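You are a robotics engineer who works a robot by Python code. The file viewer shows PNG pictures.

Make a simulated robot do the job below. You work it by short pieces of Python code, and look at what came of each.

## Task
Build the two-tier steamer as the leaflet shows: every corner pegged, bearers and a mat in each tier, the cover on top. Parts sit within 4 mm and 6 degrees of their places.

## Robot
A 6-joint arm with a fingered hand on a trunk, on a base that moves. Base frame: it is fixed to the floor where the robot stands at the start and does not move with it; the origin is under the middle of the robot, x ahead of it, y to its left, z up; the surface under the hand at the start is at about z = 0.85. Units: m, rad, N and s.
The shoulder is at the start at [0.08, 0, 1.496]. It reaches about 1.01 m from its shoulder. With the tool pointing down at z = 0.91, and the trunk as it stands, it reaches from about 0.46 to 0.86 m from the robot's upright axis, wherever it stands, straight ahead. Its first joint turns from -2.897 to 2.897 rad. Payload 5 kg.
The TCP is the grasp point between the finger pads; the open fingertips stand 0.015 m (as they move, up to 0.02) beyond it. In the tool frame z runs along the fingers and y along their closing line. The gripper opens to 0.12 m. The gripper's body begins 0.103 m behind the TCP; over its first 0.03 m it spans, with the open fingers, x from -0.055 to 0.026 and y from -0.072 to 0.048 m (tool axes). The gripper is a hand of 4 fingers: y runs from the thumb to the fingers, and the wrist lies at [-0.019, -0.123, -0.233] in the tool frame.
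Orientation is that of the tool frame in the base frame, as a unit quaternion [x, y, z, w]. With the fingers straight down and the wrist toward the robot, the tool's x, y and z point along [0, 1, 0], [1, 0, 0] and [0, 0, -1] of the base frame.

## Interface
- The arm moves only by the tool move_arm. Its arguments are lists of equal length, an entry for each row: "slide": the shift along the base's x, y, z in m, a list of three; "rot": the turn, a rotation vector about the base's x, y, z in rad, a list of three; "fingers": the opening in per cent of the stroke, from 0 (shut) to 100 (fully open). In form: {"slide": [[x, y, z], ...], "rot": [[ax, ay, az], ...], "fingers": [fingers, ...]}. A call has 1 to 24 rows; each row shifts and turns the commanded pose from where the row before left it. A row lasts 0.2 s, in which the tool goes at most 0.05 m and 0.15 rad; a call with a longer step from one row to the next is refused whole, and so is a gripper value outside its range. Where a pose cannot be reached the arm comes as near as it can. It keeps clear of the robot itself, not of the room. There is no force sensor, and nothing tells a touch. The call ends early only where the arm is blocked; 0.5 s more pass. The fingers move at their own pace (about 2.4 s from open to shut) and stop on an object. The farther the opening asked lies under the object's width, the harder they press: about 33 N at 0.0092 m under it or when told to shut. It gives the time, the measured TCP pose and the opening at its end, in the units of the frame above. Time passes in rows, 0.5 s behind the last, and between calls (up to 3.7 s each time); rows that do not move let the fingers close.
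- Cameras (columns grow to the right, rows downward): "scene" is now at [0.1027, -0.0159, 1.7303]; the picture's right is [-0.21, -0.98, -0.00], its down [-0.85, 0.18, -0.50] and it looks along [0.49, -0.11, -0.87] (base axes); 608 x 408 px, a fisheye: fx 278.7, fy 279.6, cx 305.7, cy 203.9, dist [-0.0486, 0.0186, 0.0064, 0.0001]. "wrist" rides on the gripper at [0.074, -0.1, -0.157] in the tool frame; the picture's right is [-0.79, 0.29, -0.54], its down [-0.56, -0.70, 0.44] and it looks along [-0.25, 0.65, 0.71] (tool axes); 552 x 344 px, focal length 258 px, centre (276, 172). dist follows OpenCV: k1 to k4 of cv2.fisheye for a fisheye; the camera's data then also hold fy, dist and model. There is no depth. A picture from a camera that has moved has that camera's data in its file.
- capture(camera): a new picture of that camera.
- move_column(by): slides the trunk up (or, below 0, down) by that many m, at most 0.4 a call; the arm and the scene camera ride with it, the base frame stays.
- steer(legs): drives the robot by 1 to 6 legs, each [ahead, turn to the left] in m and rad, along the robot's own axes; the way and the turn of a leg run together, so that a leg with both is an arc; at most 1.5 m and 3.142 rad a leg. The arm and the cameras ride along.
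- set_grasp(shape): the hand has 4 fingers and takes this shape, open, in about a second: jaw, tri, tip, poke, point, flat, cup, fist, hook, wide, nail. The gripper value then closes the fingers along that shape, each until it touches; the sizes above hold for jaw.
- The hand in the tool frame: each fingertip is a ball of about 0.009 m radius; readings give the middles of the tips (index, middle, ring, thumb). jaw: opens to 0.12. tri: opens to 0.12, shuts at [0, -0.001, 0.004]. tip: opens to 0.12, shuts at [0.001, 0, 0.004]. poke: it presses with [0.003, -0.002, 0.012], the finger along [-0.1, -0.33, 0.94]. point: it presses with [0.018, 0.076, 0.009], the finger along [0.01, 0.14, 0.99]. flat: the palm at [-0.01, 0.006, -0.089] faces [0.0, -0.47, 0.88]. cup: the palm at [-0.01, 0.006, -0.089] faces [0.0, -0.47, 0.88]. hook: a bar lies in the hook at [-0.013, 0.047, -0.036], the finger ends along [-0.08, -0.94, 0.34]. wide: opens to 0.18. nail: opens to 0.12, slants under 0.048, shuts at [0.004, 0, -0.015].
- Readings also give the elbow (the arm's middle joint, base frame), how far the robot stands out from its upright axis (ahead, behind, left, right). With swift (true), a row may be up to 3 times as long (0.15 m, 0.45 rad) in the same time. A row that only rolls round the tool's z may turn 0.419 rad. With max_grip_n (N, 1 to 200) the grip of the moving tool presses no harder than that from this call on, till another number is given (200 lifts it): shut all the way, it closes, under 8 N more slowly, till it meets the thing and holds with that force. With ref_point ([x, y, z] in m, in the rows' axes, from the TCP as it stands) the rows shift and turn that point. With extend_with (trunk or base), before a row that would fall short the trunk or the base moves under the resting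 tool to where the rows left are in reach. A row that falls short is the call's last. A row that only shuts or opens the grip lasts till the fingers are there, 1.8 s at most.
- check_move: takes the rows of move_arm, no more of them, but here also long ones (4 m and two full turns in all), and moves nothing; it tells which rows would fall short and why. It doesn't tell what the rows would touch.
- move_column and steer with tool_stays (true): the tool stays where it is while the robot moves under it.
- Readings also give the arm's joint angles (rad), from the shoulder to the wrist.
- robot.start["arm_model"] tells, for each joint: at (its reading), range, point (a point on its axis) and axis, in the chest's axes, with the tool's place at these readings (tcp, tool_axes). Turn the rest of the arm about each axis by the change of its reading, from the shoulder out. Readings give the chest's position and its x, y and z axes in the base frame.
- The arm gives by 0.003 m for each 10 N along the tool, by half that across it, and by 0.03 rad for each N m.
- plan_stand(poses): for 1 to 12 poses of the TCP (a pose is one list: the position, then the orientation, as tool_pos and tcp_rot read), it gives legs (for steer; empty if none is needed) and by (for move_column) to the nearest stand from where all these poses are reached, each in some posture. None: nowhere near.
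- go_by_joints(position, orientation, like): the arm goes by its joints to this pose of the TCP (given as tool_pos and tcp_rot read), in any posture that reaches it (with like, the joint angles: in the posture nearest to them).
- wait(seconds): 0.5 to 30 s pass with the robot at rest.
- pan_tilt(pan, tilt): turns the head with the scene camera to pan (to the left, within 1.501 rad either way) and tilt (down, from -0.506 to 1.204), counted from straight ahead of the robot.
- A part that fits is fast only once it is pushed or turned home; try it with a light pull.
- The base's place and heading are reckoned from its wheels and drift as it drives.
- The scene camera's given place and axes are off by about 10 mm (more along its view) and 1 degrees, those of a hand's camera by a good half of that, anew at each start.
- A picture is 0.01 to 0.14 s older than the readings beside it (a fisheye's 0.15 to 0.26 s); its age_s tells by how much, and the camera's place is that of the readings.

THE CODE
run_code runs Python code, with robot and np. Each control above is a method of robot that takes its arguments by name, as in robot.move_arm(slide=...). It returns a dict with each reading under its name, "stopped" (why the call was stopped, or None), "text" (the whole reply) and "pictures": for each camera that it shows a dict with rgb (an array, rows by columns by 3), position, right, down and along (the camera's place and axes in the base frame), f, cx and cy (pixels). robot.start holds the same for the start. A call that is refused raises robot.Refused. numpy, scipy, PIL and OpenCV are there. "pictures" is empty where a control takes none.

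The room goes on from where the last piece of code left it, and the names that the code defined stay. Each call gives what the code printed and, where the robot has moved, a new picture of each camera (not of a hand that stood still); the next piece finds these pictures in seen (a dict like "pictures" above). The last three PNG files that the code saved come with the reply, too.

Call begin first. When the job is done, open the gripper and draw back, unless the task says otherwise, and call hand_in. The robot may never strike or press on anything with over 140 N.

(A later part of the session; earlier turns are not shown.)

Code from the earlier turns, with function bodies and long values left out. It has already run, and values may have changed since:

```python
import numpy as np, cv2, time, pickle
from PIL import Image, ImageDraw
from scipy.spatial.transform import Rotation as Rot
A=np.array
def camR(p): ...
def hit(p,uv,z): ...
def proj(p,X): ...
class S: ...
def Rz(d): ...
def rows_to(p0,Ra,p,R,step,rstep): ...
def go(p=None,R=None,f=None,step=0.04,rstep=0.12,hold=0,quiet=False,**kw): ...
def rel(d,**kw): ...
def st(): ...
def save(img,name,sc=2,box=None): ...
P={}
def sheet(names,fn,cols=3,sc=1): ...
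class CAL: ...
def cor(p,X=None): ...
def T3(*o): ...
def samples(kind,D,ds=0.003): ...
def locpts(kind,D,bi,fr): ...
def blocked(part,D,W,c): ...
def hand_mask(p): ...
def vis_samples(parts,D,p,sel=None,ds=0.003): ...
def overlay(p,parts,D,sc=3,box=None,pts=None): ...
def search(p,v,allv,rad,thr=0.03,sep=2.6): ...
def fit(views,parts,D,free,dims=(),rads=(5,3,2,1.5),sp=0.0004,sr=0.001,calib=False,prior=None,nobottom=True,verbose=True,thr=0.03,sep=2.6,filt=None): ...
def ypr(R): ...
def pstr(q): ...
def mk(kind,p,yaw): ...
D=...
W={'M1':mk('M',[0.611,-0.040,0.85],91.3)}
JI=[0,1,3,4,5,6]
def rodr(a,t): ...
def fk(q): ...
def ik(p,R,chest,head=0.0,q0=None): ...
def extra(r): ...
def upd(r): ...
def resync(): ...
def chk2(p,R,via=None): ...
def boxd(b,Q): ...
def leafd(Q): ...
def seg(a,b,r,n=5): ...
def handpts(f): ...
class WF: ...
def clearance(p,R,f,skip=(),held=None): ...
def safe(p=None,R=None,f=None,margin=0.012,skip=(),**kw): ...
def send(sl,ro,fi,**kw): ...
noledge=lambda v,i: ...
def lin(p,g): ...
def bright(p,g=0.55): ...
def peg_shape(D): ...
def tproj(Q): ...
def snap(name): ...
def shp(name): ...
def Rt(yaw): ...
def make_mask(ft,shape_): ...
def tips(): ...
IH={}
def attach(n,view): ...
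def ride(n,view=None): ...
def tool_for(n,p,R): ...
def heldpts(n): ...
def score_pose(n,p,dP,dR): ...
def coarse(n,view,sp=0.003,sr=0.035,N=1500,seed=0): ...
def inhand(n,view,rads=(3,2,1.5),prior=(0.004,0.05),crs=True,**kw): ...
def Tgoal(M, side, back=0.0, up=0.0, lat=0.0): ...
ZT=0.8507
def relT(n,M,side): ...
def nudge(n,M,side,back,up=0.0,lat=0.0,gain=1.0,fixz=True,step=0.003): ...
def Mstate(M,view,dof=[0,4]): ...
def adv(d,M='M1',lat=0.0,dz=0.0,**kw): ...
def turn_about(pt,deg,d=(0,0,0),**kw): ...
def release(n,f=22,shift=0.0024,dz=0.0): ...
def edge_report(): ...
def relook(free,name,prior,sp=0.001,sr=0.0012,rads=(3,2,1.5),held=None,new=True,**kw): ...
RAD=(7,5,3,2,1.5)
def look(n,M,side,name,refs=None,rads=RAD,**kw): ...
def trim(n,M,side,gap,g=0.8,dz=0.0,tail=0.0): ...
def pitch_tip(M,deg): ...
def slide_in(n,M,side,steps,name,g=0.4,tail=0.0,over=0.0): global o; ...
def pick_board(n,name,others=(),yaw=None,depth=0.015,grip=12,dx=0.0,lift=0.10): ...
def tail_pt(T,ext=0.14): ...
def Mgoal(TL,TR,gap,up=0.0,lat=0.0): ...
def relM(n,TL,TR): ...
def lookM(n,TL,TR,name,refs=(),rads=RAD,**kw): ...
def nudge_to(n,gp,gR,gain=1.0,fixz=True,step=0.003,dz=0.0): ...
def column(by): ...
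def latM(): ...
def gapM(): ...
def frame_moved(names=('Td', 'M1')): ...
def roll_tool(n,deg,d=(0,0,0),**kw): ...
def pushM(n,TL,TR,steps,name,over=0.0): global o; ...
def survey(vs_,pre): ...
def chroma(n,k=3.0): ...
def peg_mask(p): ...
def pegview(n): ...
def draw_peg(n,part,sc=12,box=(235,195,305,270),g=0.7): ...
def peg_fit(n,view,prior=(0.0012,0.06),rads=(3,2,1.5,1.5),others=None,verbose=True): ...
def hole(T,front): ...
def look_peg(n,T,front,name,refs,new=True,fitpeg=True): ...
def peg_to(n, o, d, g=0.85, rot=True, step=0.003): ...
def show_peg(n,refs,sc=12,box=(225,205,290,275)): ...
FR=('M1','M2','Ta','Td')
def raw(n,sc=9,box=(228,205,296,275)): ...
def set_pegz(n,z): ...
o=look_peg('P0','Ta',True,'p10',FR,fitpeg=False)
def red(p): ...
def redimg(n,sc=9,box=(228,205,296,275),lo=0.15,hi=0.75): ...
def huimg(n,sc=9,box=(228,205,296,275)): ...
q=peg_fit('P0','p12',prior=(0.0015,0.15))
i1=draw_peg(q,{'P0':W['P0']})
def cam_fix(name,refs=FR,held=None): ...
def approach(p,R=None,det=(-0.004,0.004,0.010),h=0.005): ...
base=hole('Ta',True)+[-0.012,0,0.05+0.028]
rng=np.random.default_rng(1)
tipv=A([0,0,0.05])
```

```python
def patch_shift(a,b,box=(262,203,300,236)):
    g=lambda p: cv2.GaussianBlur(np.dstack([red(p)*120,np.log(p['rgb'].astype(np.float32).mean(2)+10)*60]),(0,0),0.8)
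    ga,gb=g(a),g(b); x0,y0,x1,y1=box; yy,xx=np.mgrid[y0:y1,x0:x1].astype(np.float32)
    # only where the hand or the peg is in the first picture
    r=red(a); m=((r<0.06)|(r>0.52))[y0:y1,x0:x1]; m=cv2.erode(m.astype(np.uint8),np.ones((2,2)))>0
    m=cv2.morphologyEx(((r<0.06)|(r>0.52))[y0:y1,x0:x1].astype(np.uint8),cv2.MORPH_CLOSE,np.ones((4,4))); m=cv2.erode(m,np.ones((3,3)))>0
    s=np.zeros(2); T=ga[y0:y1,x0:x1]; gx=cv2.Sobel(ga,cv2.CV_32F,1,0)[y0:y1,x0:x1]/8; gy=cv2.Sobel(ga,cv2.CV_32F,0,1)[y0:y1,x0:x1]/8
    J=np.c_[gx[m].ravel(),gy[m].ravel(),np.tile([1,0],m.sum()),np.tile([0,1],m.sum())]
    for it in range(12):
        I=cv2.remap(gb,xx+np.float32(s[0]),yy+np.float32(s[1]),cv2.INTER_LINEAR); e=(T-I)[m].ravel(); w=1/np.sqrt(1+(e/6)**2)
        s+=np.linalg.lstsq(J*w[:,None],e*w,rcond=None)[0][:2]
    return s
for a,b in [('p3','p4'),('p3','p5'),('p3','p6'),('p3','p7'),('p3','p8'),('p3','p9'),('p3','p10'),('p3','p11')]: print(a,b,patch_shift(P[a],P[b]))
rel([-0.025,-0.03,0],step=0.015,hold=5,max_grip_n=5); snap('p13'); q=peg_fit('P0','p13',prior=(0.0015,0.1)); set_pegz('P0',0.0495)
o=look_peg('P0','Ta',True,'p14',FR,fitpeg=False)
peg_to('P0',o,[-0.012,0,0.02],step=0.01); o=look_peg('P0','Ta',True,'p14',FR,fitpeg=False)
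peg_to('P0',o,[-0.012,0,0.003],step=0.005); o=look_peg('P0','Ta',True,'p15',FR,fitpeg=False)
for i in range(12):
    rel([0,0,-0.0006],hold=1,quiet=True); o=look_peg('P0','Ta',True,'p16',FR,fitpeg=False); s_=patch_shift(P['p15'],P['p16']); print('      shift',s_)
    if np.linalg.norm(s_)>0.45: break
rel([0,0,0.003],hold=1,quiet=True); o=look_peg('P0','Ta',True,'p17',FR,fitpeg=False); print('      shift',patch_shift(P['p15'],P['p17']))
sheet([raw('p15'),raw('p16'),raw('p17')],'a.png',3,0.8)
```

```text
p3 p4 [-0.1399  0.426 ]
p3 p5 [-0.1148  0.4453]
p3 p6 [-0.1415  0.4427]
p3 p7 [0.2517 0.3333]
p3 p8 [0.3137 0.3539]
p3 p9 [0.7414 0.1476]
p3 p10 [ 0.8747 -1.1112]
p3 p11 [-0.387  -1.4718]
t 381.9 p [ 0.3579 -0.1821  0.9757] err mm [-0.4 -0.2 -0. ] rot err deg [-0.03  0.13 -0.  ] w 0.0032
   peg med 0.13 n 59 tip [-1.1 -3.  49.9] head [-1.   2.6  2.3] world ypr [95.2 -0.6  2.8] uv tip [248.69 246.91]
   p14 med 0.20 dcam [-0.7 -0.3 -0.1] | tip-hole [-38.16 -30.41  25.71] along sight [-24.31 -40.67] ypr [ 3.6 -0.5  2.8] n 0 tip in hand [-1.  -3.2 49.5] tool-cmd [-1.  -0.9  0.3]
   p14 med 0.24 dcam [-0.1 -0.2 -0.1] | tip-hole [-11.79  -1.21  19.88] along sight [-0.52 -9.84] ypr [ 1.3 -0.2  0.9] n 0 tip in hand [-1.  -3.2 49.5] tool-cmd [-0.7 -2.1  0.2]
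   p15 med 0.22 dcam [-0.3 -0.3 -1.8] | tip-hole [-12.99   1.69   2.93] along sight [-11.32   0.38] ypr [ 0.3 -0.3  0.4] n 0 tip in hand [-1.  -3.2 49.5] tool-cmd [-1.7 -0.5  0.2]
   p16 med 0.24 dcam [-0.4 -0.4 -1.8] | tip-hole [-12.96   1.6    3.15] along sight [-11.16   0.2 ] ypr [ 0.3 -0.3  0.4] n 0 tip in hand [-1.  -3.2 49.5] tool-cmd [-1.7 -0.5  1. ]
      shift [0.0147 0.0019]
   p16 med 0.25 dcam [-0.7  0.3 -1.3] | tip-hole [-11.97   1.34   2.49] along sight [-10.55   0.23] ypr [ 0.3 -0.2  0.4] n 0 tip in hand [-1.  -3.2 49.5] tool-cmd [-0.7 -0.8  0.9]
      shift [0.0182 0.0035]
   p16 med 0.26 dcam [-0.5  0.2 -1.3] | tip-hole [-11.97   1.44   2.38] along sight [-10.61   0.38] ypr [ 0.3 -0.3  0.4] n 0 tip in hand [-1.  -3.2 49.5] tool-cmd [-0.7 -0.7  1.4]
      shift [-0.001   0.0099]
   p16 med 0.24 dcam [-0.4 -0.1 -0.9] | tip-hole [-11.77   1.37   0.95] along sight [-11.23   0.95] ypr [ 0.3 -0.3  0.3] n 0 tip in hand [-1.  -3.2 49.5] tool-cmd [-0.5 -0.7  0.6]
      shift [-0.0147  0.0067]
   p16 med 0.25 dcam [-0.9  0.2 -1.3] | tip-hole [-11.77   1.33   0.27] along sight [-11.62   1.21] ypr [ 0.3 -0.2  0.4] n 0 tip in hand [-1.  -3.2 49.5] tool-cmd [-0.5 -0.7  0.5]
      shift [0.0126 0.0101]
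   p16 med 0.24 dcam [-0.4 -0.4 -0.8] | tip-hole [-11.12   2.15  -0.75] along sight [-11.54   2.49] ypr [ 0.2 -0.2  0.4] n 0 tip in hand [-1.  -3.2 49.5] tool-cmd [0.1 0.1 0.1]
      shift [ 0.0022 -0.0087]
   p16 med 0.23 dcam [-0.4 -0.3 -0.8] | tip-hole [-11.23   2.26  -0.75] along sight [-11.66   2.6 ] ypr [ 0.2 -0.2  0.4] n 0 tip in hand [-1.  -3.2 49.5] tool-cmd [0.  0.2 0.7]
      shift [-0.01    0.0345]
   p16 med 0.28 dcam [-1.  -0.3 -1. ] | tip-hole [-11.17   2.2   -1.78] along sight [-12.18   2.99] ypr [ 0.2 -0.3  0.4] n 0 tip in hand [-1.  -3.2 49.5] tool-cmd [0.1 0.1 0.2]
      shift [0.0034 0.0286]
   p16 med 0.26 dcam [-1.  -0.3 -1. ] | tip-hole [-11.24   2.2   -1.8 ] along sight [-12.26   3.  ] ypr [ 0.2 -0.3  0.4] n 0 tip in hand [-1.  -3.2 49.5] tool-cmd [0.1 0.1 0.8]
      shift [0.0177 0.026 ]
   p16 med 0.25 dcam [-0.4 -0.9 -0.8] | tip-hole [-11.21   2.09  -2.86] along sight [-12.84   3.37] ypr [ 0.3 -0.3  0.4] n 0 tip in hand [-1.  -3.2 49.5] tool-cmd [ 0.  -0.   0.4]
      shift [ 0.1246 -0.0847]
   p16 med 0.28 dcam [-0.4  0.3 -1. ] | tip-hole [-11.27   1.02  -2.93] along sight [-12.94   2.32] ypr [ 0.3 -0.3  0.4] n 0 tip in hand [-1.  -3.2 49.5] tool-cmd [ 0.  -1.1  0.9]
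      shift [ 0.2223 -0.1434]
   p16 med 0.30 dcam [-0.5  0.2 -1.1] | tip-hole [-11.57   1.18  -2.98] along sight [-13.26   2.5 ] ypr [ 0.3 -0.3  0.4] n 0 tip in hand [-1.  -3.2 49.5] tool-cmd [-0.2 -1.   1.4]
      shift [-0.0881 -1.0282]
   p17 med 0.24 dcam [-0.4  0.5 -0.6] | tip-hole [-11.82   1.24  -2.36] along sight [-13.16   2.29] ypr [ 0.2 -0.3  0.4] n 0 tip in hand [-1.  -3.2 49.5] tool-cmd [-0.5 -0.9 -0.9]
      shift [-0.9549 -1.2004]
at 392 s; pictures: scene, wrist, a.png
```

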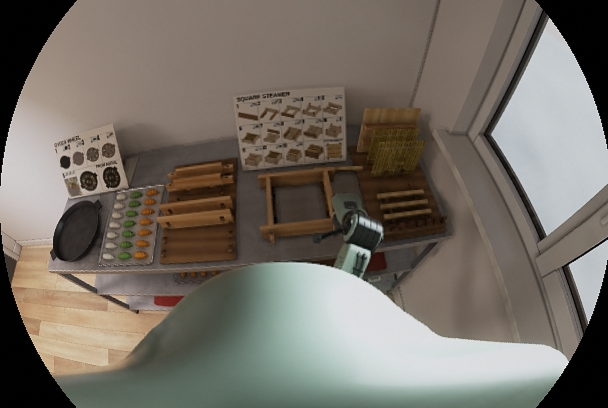

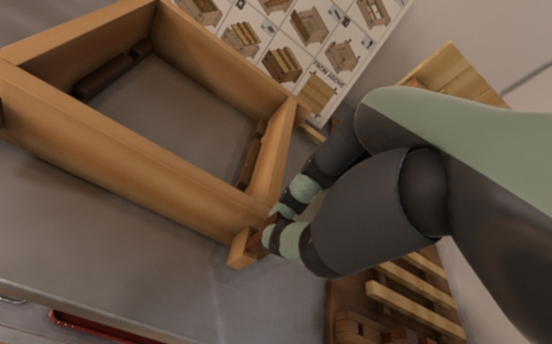

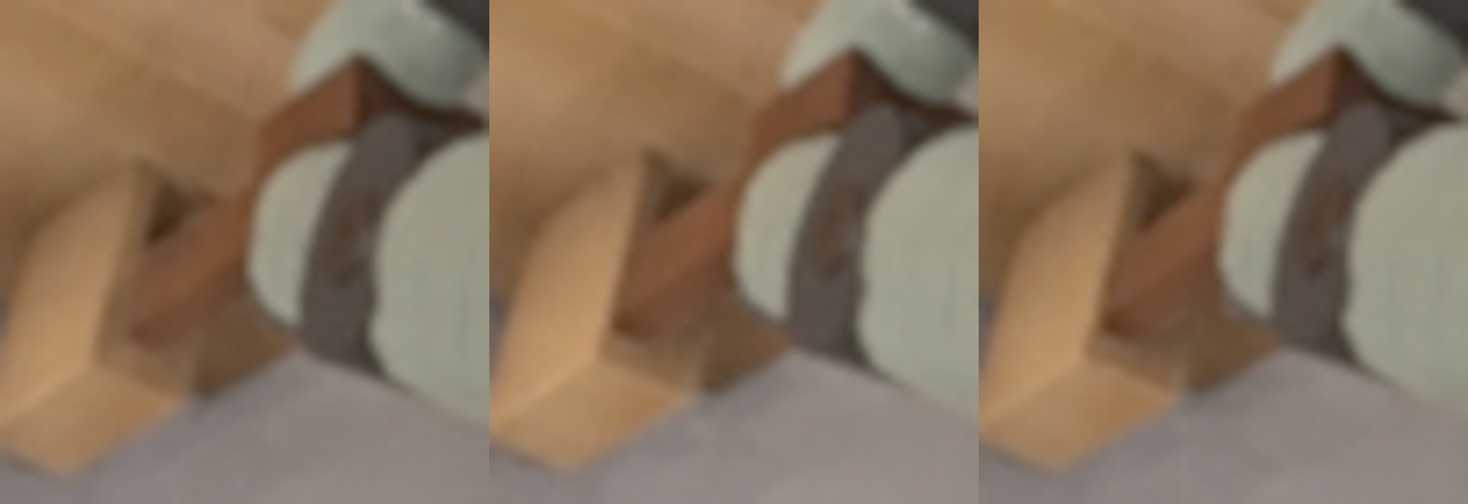

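```python
set_pegz('P0',0.047)
rel([-0.002,0,0.028],step=0.008,quiet=True)
rel([-0.028,-0.03,0],step=0.015,hold=3); snap('p18'); ride('P0','p18'); coarse('P0','p18',0.001,0.06); attach('P0','p18')
q=peg_fit('P0','p18',prior=(0.0012,0.12)); set_pegz('P0',0.047); ride('P0','p18'); i1=draw_peg(q,{'P0':W['P0']},8)
def jac():
    q=A(S.r['joint angles'])[JI]; t,Rt_,pts,axs=fk(q); Rb=Rz(np.degrees(S.r['robot x, y, heading'][2]))
    return (pts-t)@Rb.T,axs@Rb.T   # joint points relative to the TCP, axes
def jmove(dq,hold=1):
    pts,axs=jac(); d=np.zeros(3); w=np.zeros(3)
    for i,a in enumerate(dq): d+=np.cross(axs[i]*a,-pts[i]); w+=axs[i]*a
    send([d.tolist()]+[[0,0,0]]*hold,[w.tolist()]+[[0,0,0]]*hold,[S.f]*(hold+1))
def tipnow():
    tp,tR=cam_fix('x',held='P0'); return tp+tR@IH['P0'][0]
t0=tipnow(); print(S.r['joint angles'])
for k,j in [(5,0.004),(4,0.0008)]:
    for i in range(7):
        dq=np.zeros(6); dq[k]=j; jmove(dq); print(k,np.round((tipnow()-t0)*1e3,2),S.r['joint angles'])
t0=tipnow()
for by in(-0.001,-0.001,-0.002,0.002,0.002):
    upd(robot.move_column(by=by)); S.cp=S.cp+[0,0,by]; print('col',by,np.round((tipnow()-t0)*1e3,2),S.r['joint angles'],S.r['clock'])
save(i1,'a.png',1)
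```

```text
t 394.1 p [ 0.3517 -0.18    0.979 ] err mm [ 0.5 -0.6  2.2] rot err deg [0.13 0.27 0.14] w 0.0024
   peg med 0.12 n 65 tip [ 0.2 -3.8 47.4] head [ 0.3  1.1 -0.4] world ypr [88.5 -0.3 -0.6] uv tip [248.48 246.25]
[0.667, -0.087, 0.0, 2.241, 0.401, -1.499, -0.489]
5 [-0.02  0.08  0.06] [0.667, -0.087, 0.0, 2.241, 0.401, -1.499, -0.489]
5 [ 1.04  0.51 -0.97] [0.667, -0.087, 0.0, 2.238, 0.401, -1.496, -0.478]
5 [0.95 1.33 0.19] [0.663, -0.087, 0.0, 2.241, 0.4, -1.497, -0.475]
5 [0.8  1.42 0.04] [0.665, -0.087, 0.0, 2.239, 0.4, -1.497, -0.475]
5 [0.89 1.97 0.17] [0.667, -0.087, 0.0, 2.239, 0.401, -1.497, -0.464]
5 [0.97 1.95 0.09] [0.667, -0.087, 0.0, 2.239, 0.401, -1.497, -0.464]
5 [0.87 2.05 0.96] [0.667, -0.087, 0.0, 2.241, 0.401, -1.499, -0.463]
4 [0.84 1.96 0.13] [0.667, -0.087, 0.0, 2.239, 0.401, -1.496, -0.464]
4 [ 0.85  0.84 -0.26] [0.668, -0.086, 0.0, 2.236, 0.403, -1.497, -0.466]
4 [ 0.94  0.78 -0.16] [0.668, -0.086, 0.0, 2.238, 0.403, -1.497, -0.466]
4 [1.51 0.64 0.71] [0.668, -0.089, 0.0, 2.239, 0.403, -1.489, -0.463]
4 [2.26 0.53 0.25] [0.667, -0.087, 0.0, 2.236, 0.401, -1.489, -0.461]
4 [2.64 0.41 1.13] [0.667, -0.086, 0.0, 2.238, 0.401, -1.491, -0.461]
4 [2.88 1.23 1.08] [0.665, -0.087, 0.0, 2.239, 0.4, -1.489, -0.459]
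col -0.001 [-0.19  0.09 -1.15] [0.665, -0.089, 0.0, 2.236, 0.4, -1.487, -0.461] 402.2
col -0.001 [-0.14  0.06 -1.15] [0.665, -0.089, 0.0, 2.236, 0.4, -1.485, -0.461] 402.7
col -0.002 [-0.05 -0.08 -3.36] [0.665, -0.087, 0.0, 2.238, 0.4, -1.489, -0.459] 403.4
col 0.002 [-0.1  -0.07 -1.44] [0.665, -0.086, 0.0, 2.243, 0.4, -1.494, -0.457] 403.9
col 0.002 [-0.25 -0.1   0.36] [0.665, -0.084, 0.0, 2.246, 0.4, -1.499, -0.456] 404.5
at 404 s; pictures: scene, wrist, a.png
```

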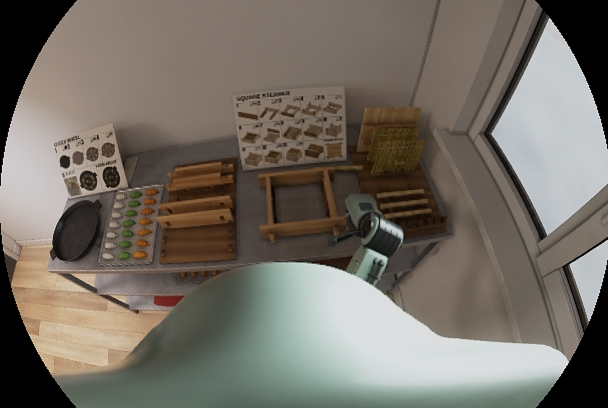

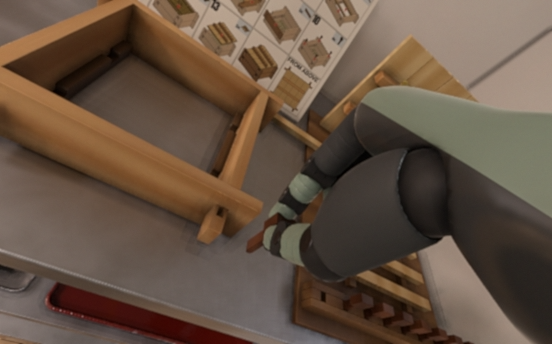

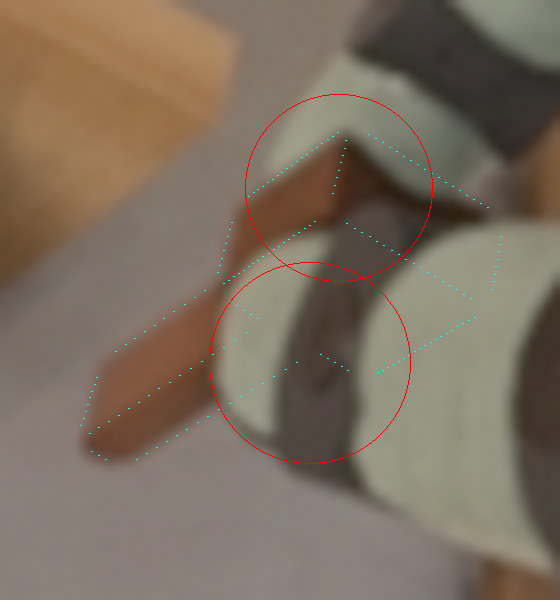

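```python
def col(by):
    r=upd(robot.move_column(by=float(by))); S.cp=S.cp+[0,0,by]; return r
t0=tipnow()
for by in(-0.003,-0.003,-0.004,-0.005,-0.008,0.006,0.012,-0.002,-0.002,-0.002,0.011):
    col(by); print('col',by,np.round((tipnow()-t0)*1e3,2),S.r['joint angles'],S.r['chest position'][2],S.r['trunk travel left (down, up)'],S.r['clock'])
st()
```

```text
col -0.003 [ 0.15 -0.15 -3.26] [0.665, -0.086, 0.0, 2.239, 0.401, -1.491, -0.459] 1.4487 [-0.727, 0.113] 405.1
col -0.003 [ 0.03 -0.06 -5.62] [0.665, -0.087, 0.0, 2.239, 0.401, -1.489, -0.459] 1.4452 [-0.724, 0.116] 405.8
col -0.004 [  0.13   0.91 -10.58] [0.663, -0.089, 0.0, 2.241, 0.4, -1.489, -0.457] 1.4413 [-0.72, 0.12] 406.5
col -0.005 [  0.15   0.62 -14.92] [0.663, -0.089, 0.0, 2.238, 0.4, -1.487, -0.459] 1.4379 [-0.715, 0.125] 407.1
col -0.008 [ -0.45   0.62 -23.45] [0.665, -0.089, 0.0, 2.241, 0.4, -1.489, -0.459] 1.4273 [-0.707, 0.133] 407.9
col 0.006 [ -0.28   0.47 -17.66] [0.665, -0.086, 0.0, 2.246, 0.4, -1.497, -0.456] 1.4325 [-0.713, 0.127] 408.6
col 0.012 [-0.29  0.41 -5.42] [0.665, -0.087, 0.0, 2.241, 0.4, -1.492, -0.457] 1.4454 [-0.725, 0.115] 409.4
col -0.002 [ 0.02  0.17 -7.59] [0.665, -0.089, 0.0, 2.236, 0.401, -1.485, -0.461] 1.4453 [-0.723, 0.117] 410.0
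col -0.002 [-0.33  0.37 -9.5 ] [0.665, -0.089, 0.0, 2.239, 0.401, -1.489, -0.459] 1.441 [-0.721, 0.119] 410.6
col -0.002 [ -0.12   0.07 -11.24] [0.665, -0.091, 0.0, 2.234, 0.401, -1.482, -0.463] 1.4413 [-0.719, 0.121] 411.2
col 0.011 [-0.32  0.19 -0.87] [0.665, -0.089, 0.0, 2.239, 0.401, -1.489, -0.459] 1.4509 [-0.73, 0.11] 412.1
t 412.1 p [ 0.3538 -0.1787  0.9795] err mm [1.  0.3 1.6] rot err deg [ 0.13  0.18 -0.07] w 0.0015
at 412 s; pictures: scene, wrist
```

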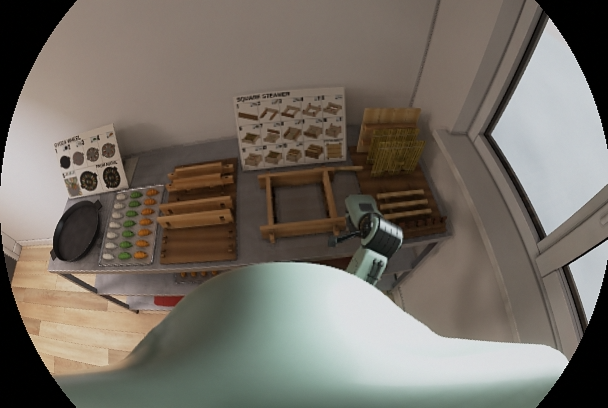

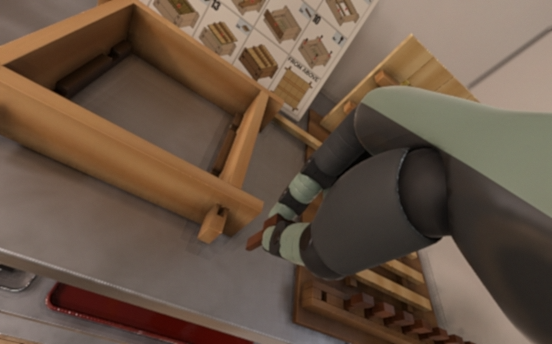

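```python
import io, contextlib
def quiet(f,*a,**k):
    with contextlib.redirect_stdout(io.StringIO()): return f(*a,**k)
def align(n,T,front,refs,h=0.002,off=(0,0),tol=0.00025,N=14):
    o=quiet(look_peg,n,T,front,'al',refs,fitpeg=False)
    for i in range(N):
        e=o['d'][:2]-A(off); dz=o['d'][2]-h
        if np.abs(e).max()<tol and -0.0008<dz<0.0012: break
        g=1.0 if np.abs(e).max()>0.002 else 0.6
        go(S.cp+o['Rm']@A([-g*e[0],-g*e[1],-dz*(1 if abs(dz)>0.002 else 0.5)]),step=0.003,hold=1,quiet=True)
        o=quiet(look_peg,n,T,front,'al',refs,fitpeg=False)
    print('   aligned after',i,'tip-hole',np.round(o['d']*1e3,2),'ypr',np.round(o['a'],1)); return o
def probe(n,T,front,refs,o,depth=0.003):
    P['ref']=P['al']; 
    for k in range(8):
        d=o['d'][2]
        if d<-depth: return True,o
        col(-(d+0.001) if d>0.0005 else -0.0015); o=quiet(look_peg,n,T,front,'pr',refs,fitpeg=False); s_=patch_shift(P['ref'],P['pr'])
        print('   down: tip-hole',np.round(o['d']*1e3,2),'shift',np.round(s_,2),'w',S.w)
        if np.linalg.norm(s_)>0.6: return False,o
    return False,o
snap('p19'); q=peg_fit('P0','p19',prior=(0.0012,0.1)); set_pegz('P0',0.047)
o=look_peg('P0','Ta',True,'p20',FR,fitpeg=False)
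peg_to('P0',o,[-0.004,0,0.024],step=0.01); o=look_peg('P0','Ta',True,'p20',FR,fitpeg=False)
peg_to('P0',o,[-0.002,0,0.005],step=0.005); o=align('P0','Ta',True,FR)
print(patch_shift(P['p19'],P['al']))
ok,o=probe('P0','Ta',True,FR,o); print(ok)
sheet([raw('ref'),raw('pr'),redimg('pr')],'a.png',3,0.9)
```

```text
peg med 0.17 n 59 tip [ 0.9 -2.7 46.8] head [ 0.5 -0.3 -1.1] world ypr [88.6 -1.5 -4. ] uv tip [248.61 244.6 ]
   p20 med 0.19 dcam [-0.8 -0.  -0.8] | tip-hole [-39.35 -24.48  30.52] along sight [-21.76 -37.88] ypr [-3.  -1.5 -4. ] n 0 tip in hand [ 0.8 -2.6 47. ] tool-cmd [ 0.3 -0.1  0.3]
   p20 med 0.24 dcam [-0.5  0.6 -1.7] | tip-hole [-2.2  -0.24 25.15] along sight [ 11.26 -10.88] ypr [-0.9 -0.6 -1.4] n 0 tip in hand [ 0.8 -2.6 47. ] tool-cmd [ 2.  -0.5  1.4]
   aligned after 2 tip-hole [0.08 0.07 2.03] ypr [-0.5 -0.2 -0.5]
[-0.4153  0.0155]
   down: tip-hole [-0.   -0.03 -0.18] shift [ 0.09 -0.13] w 0.0
   down: tip-hole [ 0.1  -0.09 -1.31] shift [ 0.12 -0.66] w 0.0
False
at 417 s; pictures: scene, wrist, a.png
```

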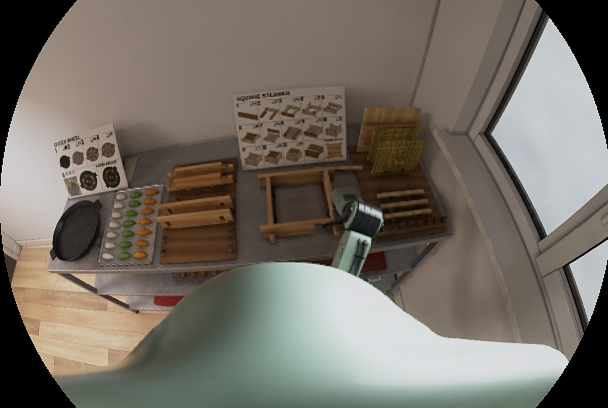

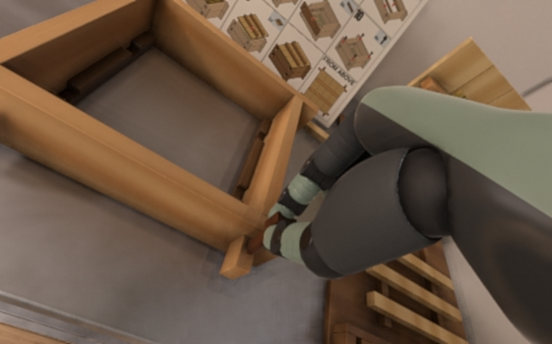

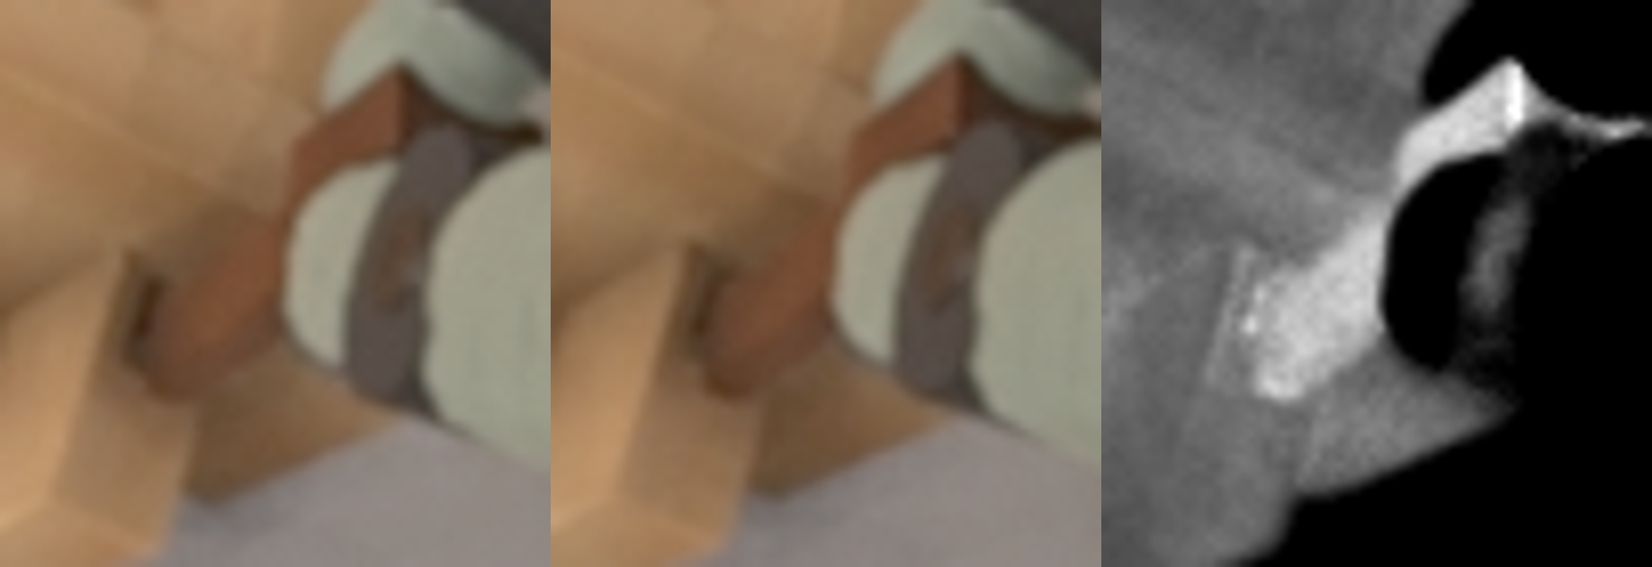

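```python
col(0.004)
rel([-0.004,0,0.022],step=0.008,quiet=True)
rel([-0.028,-0.03,0],step=0.015,hold=1); snap('p21'); print(S.ft[[0,3]].ravel())
go(f=4.5,hold=4,max_grip_n=200); print(S.ft[[0,3]].ravel()); snap('p22')
ims=[raw('p21'),raw('p22')]
for i in range(2):
    upd(robot.wait(seconds=3)); snap('p23'); print(S.w,S.ft[[0,3]].ravel(),patch_shift(P['p22'],P['p23']),patch_shift(P['p22'],P['p23'],(240,228,262,256)))
ims.append(raw('p23')); sheet(ims,'a.png',3,0.9)
```

```text
t 419.6 p [ 0.3621 -0.183   0.9736] err mm [-0.  -0.7  3.5] rot err deg [ 0.43 -0.1  -0.24] w 0.0
[ 0.0029  0.0081  0.0053 -0.0007 -0.0102  0.0034]
t 421.7 p [ 0.3624 -0.1826  0.9735] err mm [ 0.3 -0.3  3.4] rot err deg [ 0.36  0.14 -0.41] w 0.0041
[ 0.0034  0.0119  0.0064  0.0005 -0.0129  0.004 ]
0.0041 [ 0.0034  0.0119  0.0064  0.0005 -0.0129  0.004 ] [-0.0225  0.0061] [0. 0.]
0.0041 [ 0.0034  0.0119  0.0064  0.0005 -0.0129  0.004 ] [0.0148 0.0038] [0. 0.]
at 428 s; pictures: scene, wrist, a.png
```

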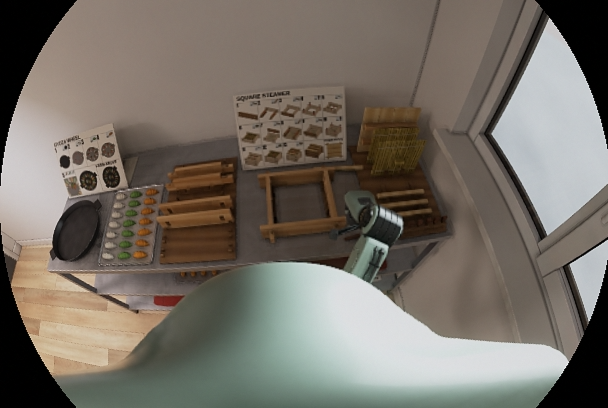

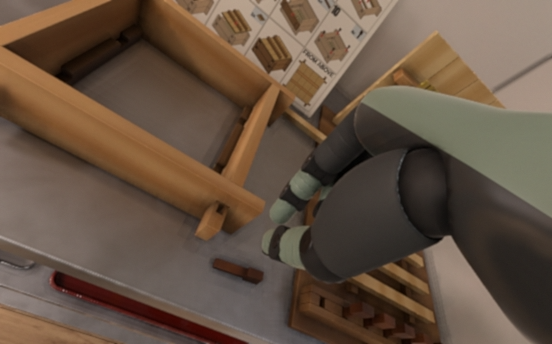

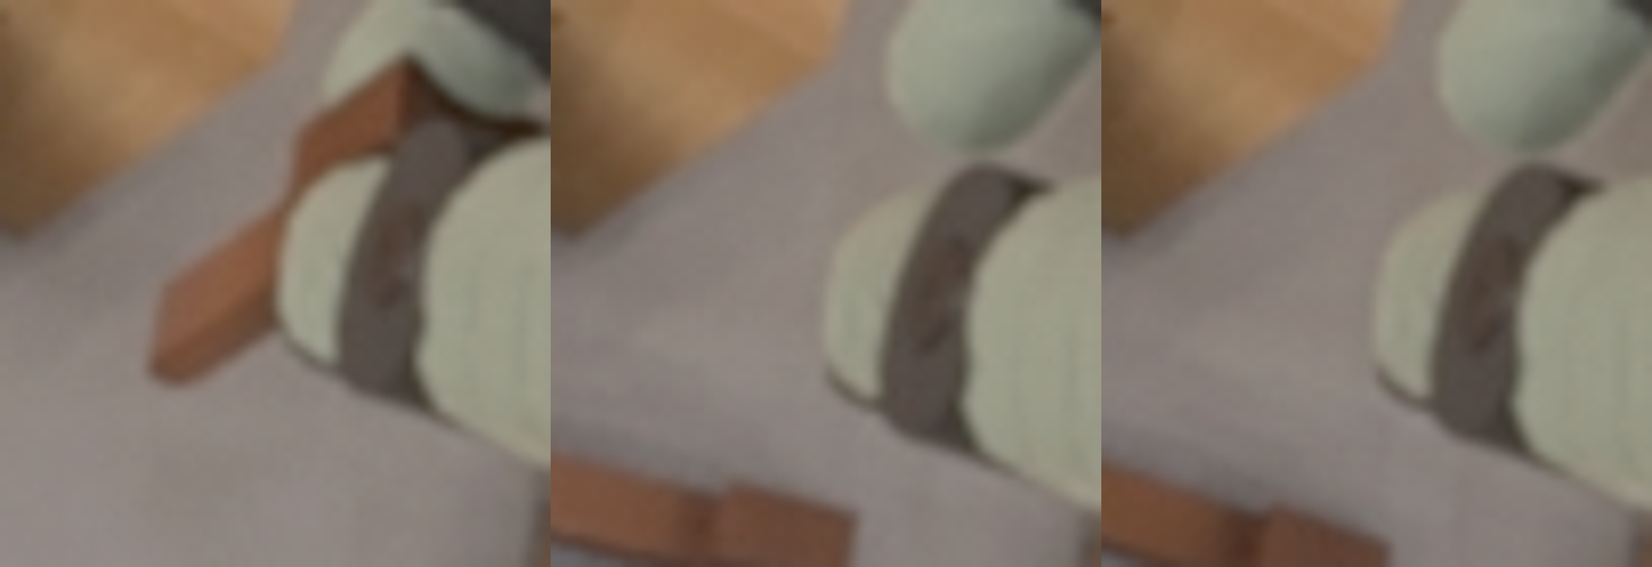

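```python
IH.pop('P0',None); S.held=None
go(f=20,quiet=True)
vn=survey([([0.37,-0.22,0.965],Rt(0)),([0.33,-0.23,0.94],Rt(0)),([0.32,-0.2,0.94],Rt(-50)),([0.36,-0.24,0.95],Rt(30))],'pl')
a=hit(cor('p23'),(213,263),0.854); b=hit(cor('p23'),(263,277),0.865); print(a,b,np.linalg.norm(a-b))
az=np.arctan2(b[1]-a[1],b[0]-a[0]); ez=A([np.cos(az)*np.cos(0.165),np.sin(az)*np.cos(0.165),np.sin(0.165)]); ey=A([-np.sin(az),np.cos(az),0]); ex=np.cross(ey,ez)
W['P0']=dict(kind='P',p=A([a[0],a[1],ZT+0.003]),R=np.stack([ex,ey,ez],1))
D2=dict(D)
ps=fit([chroma(n,1.0) for n in ['p23']+vn],W,D2,{'P0':'all','M2':'','Ta':''},dims=['Pw','Pt','Ph','Sw','PL'],rads=(7,5,3,2,1.5,1.5),nobottom=False,sp=0.0008,sep=2.0)
print(W['P0']['R'])
def around(p,n,r=36,sc=8,Dx=None,parts=None):
    c=proj(p,W[n]['p']+W[n]['R']@A([0,0,0.028])); box=(int(c[0]-r),int(c[1]-r),int(c[0]+r),int(c[1]+r)); return overlay(bright(p,0.7),parts or {n:W[n]},Dx or D,sc,box)
sheet([around(p,'P0',Dx=D2) for p in ps],'a.png',3)
```

```text
[ 0.3631 -0.179   0.854 ] [ 0.3693 -0.2343  0.865 ] 0.056717041145697825
fit: n 2916 med|e| 0.26 px inl 0.78
   P0 p [ 364.1 -180.2  853. ] ypr [-79.36  80.29   6.79] sd [0.3 0.2 0.6] [0.84 1.04 0.4 ] n 328
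   M2 p [405.4 -46.8 850.7] ypr [91.48  0.    0.  ] sd [0. 0. 0.] [0. 0. 0.] n 1042
   Ta p [ 512.8 -148.8  850.7] ypr [1.57 0.   0.  ] sd [0. 0. 0.] [0. 0. 0.] n 1546
   Pw=17.2(0.7) Pt=9.8(0.1) Ph=17.8(0.2) Sw=4.9(0.5) PL=53.6(0.2)
[[ 0.0311  0.9974  0.0645]
 [-0.1658  0.0688 -0.9837]
 [-0.9857  0.0199  0.1676]]
at 436 s; pictures: scene, wrist, a.png
```

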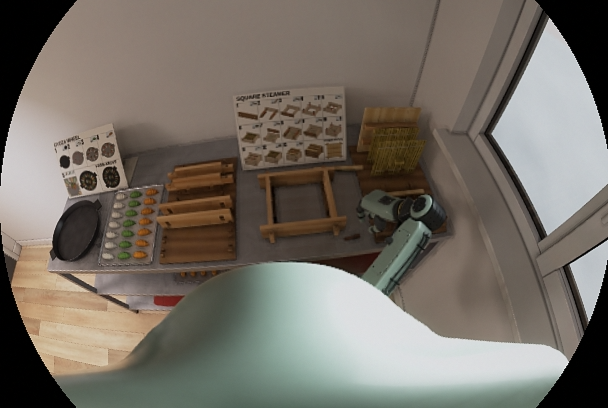

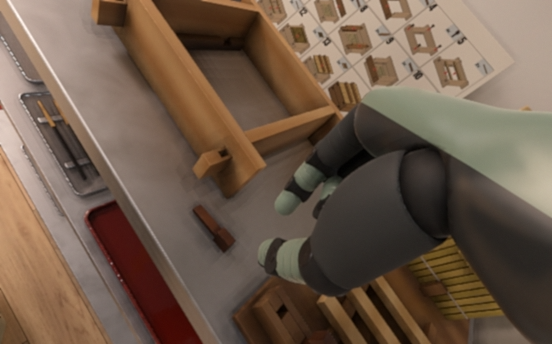

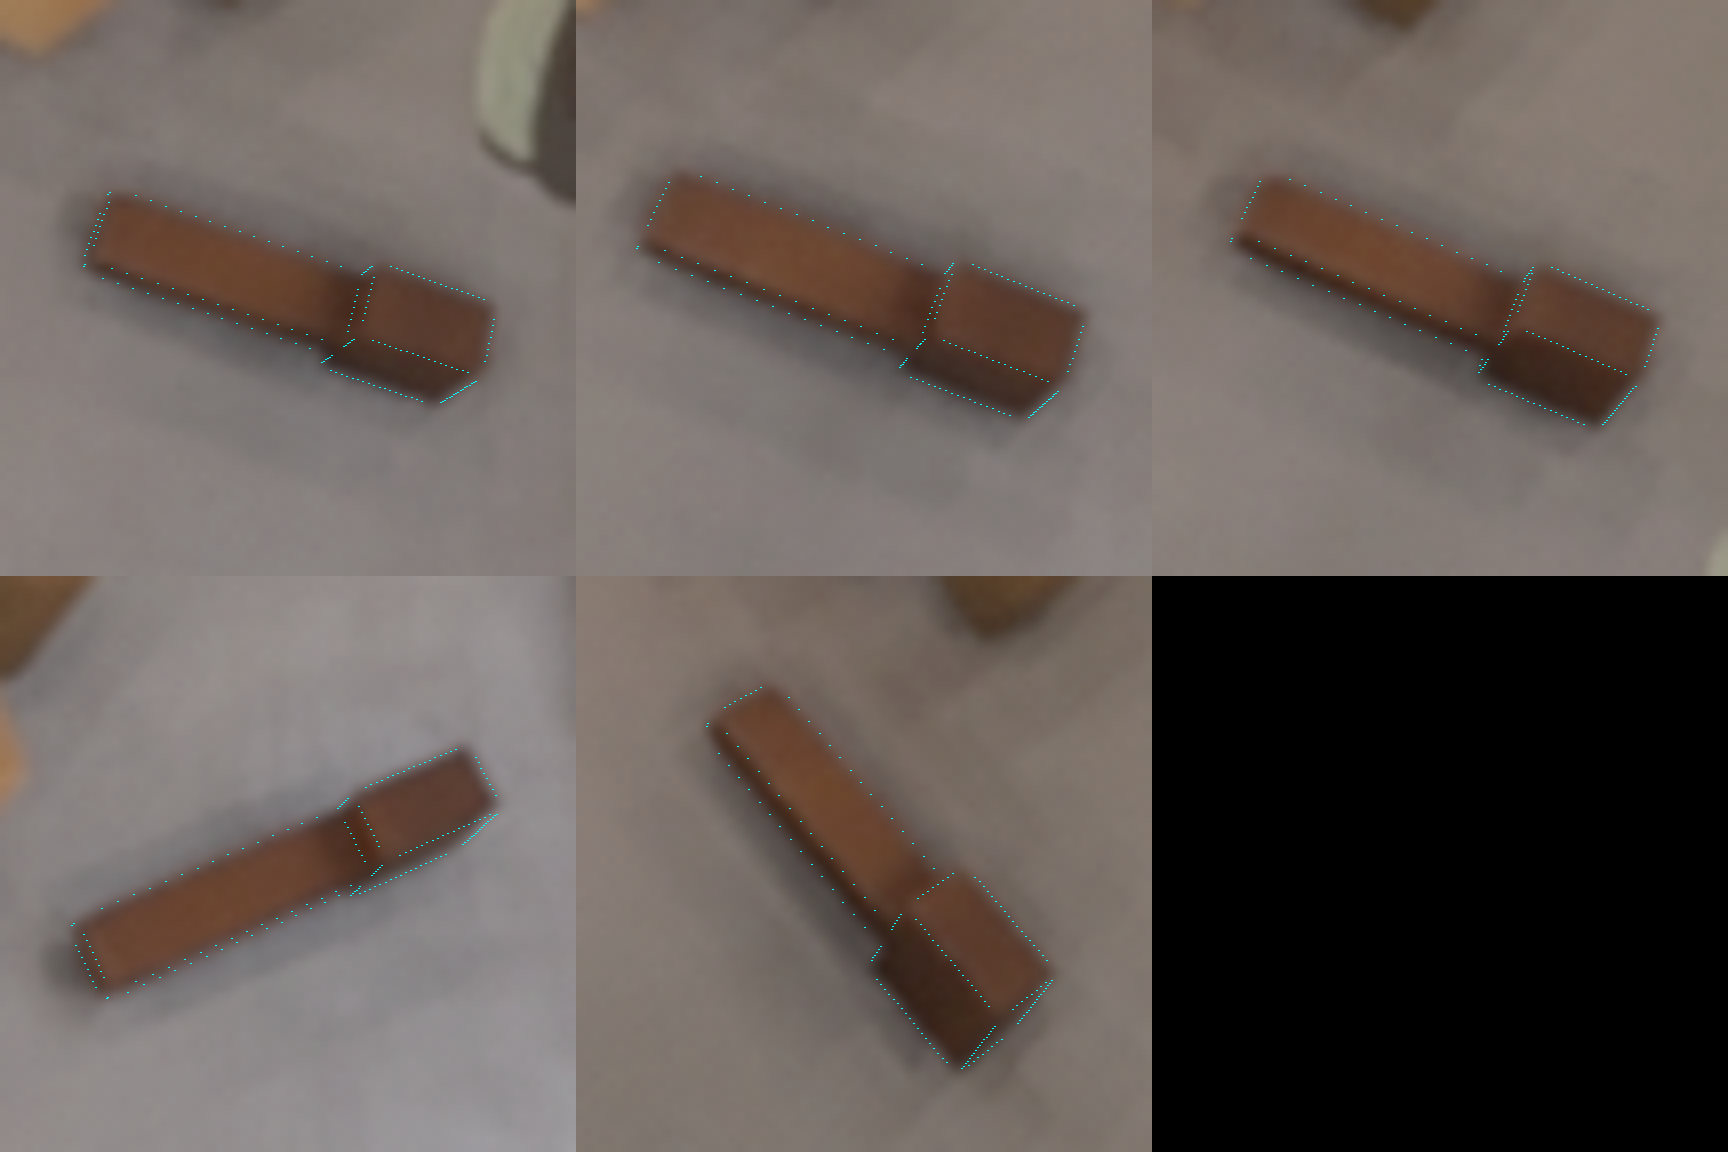

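```python
D.update(PL=0.054,Ph=0.018,Pt=0.010,Pw=0.018,Sw=0.006)
for i in range(1,8): W['P%d'%i]=mk('P',[0.3683+0.00093*i,-0.3057-0.035*i,0.8618],91.42)
safe([0.37,-0.30,0.975],Rt(1.42),quiet=True); shp('tri'); go(f=18,hold=2,quiet=True,max_grip_n=5); resync()
def pick_peg(n,name,grip=5,Rg=None,depth=0.007,yoff=0.0012):
    Rg=Rt(1.42) if Rg is None else Rg
    pg=W[n]['p']+[0,0,D['PL']-depth]+Rg@A([0.0003,yoff,-0.004])
    up=-Rg[:,2]
    safe(pg+[0,0,0.035],Rg,f=18,hold=1,skip=('pegs',),quiet=True,max_grip_n=grip)
    go(pg+[0,0,0.003],step=0.008,hold=1,quiet=True)
    for i in range(5):
        snap(name+'a'); q=cor(name+'a'); e=q['tp']-pg
        if np.abs(e).max()<0.0007: break
        go(S.cp-0.7*e,step=0.003,hold=1,quiet=True)
    print('   at grasp err',np.round(e*1e3,1))
    go(f=0,max_grip_n=grip,hold=3,quiet=True); snap(name+'b'); attach(n,name+'b'); S.pegz=IH[n][0][2]; print('   w',S.w,S.ft[[0,1,3]].ravel(),'tip in hand',np.round(IH[n][0]*1e3,1))
    rel([0,0,0.008],step=0.002,quiet=True); rel([0,0,0.027],step=0.007,hold=1,quiet=True); snap(name+'c')
pick_peg('P1','q')
safe([0.35,-0.21,0.975],hold=2,skip=('pegs',),step=0.02); snap('qd'); q=peg_fit('P1','qd')
for i in range(2):
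    upd(robot.wait(seconds=5)); snap('qe'); print(S.w,patch_shift(P['qd'],P['qe'])); q=peg_fit('P1','qe')
sheet([raw('qa'),raw('qb'),raw('qd'),np.asarray(Image.fromarray(draw_peg(q,{'P1':W['P1']},9,(228,205,296,275))))],'a.png',4,0.7)
```

```text
at grasp err [-0.6  0.1  0.2]
   w 0.0056 [ 0.0123  0.011   0.0054 -0.0107  0.0116  0.0057 -0.0005 -0.0134  0.0043] tip in hand [-0.4 -3.3 51.1]
t 451.6 p [ 0.3514 -0.2097  0.9735] err mm [ 1.4  0.3 -1.5] rot err deg [-0.12 -0.16 -0.04] w 0.0057
   peg med 0.15 n 50 tip [-1.2 -1.4 50.4] head [-1.  -0.3  3.4] world ypr [86.1  0.2 -1.9] uv tip [249.22 245.41]
0.0057 [-0.045   0.0259]
   peg med 0.11 n 49 tip [-1.3 -1.3 50.5] head [-1.1 -0.3  3.5] world ypr [85.3  0.1 -2. ] uv tip [249.31 245.4 ]
0.0061 [ 0.2705 -0.0391]
   peg med 0.08 n 50 tip [-1.6 -1.6 50.5] head [-1.4  0.   3.6] world ypr [85.6  0.1 -1.2] uv tip [249.38 245.87]
at 462 s; pictures: scene, wrist, a.png
```

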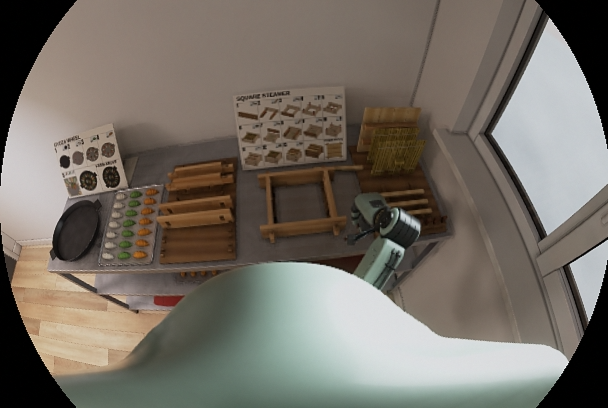

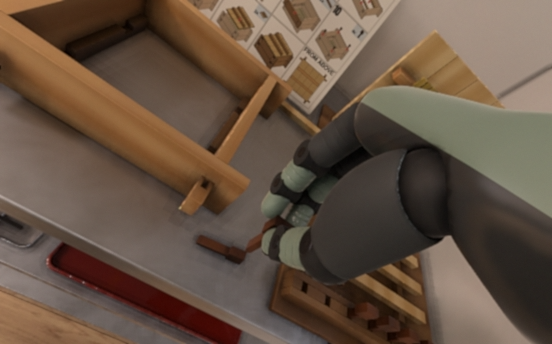

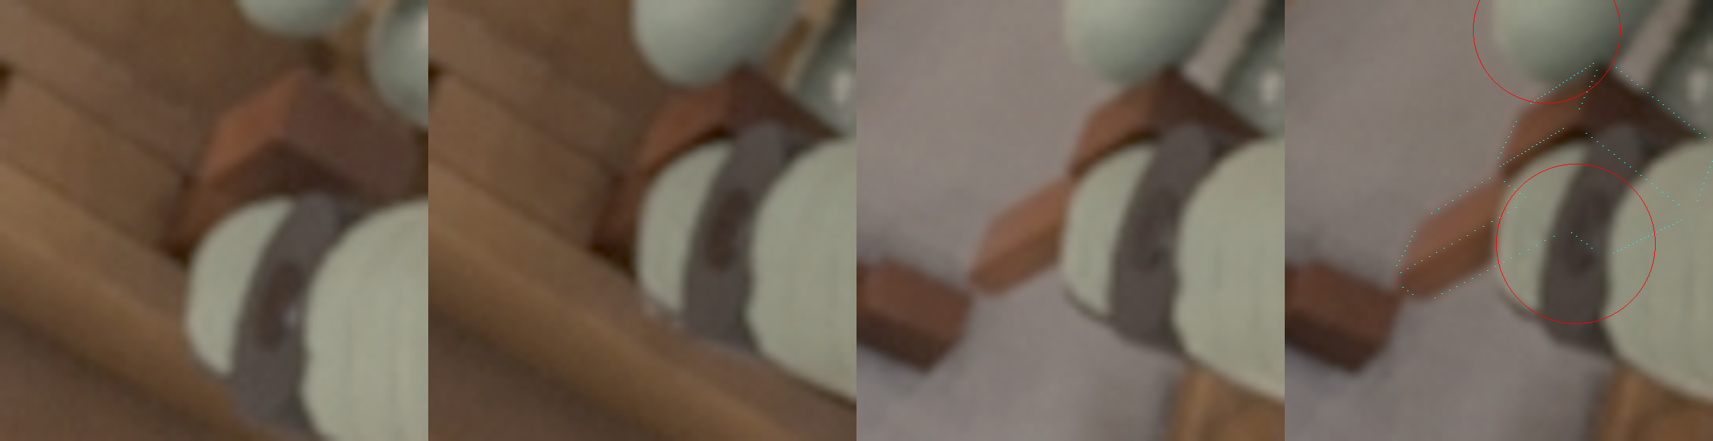

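```python
def prep_peg(n,T,front,refs,spot,name='pp'):
    gR=Rz((ypr(W[T]['R'])[0]+90)%180)
    tp,tR=tool_for(n,spot,gR); safe(tp,tR,hold=2,step=0.03,rstep=0.06,quiet=True,skip=('pegs',),margin=0.006)
    snap(name); q=peg_fit(n,name,prior=(0.001,0.05)); set_pegz(n,S.pegz); return q
def to_hole(n,T,front,refs,off=(0,0),h=0.002):
    o=quiet(look_peg,n,T,front,'th',refs,fitpeg=False); s_=-1 if front else 1
    peg_to(n,o,[s_*0.005,0,max(o['d'][2],0.026)],step=0.015); o=quiet(look_peg,n,T,front,'th',refs,fitpeg=False)
    peg_to(n,o,[s_*0.0015,0,0.005],step=0.006,rot=False); return align(n,T,front,refs,off=off,h=h)
S.pegz=0.0508
q=prep_peg('P1','Ta',True,FR,[0.355,-0.145,0.925])
o=to_hole('P1','Ta',True,FR); print(patch_shift(P['pp'],P['al']))
i0=show_peg('P1',FR,9,(228,205,296,275))
ok,o=probe('P1','Ta',True,FR,o); print(ok)
sheet([i0,raw('ref'),raw('pr')],'a.png',3,0.9)
```

```text
peg med 0.14 n 51 tip [-1.4 -2.  50.8] head [-1.6  0.4  3.8] world ypr [92.2 -0.4  0.6] uv tip [248.98 246.22]
   aligned after 5 tip-hole [-0.08  0.23  1.63] ypr [ 0.1 -0.4  0.1]
[-0.142   0.0486]
   down: tip-hole [ 0.35  0.03 -0.39] shift [ 0.02 -0.01] w 0.0059
   down: tip-hole [ 0.4  -0.01 -2.43] shift [-0.02  0.02] w 0.0059
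   down: tip-hole [ 0.4  -0.06 -3.7 ] shift [-0.01  0.05] w 0.0059
True
at 470 s; pictures: scene, wrist, a.png
```

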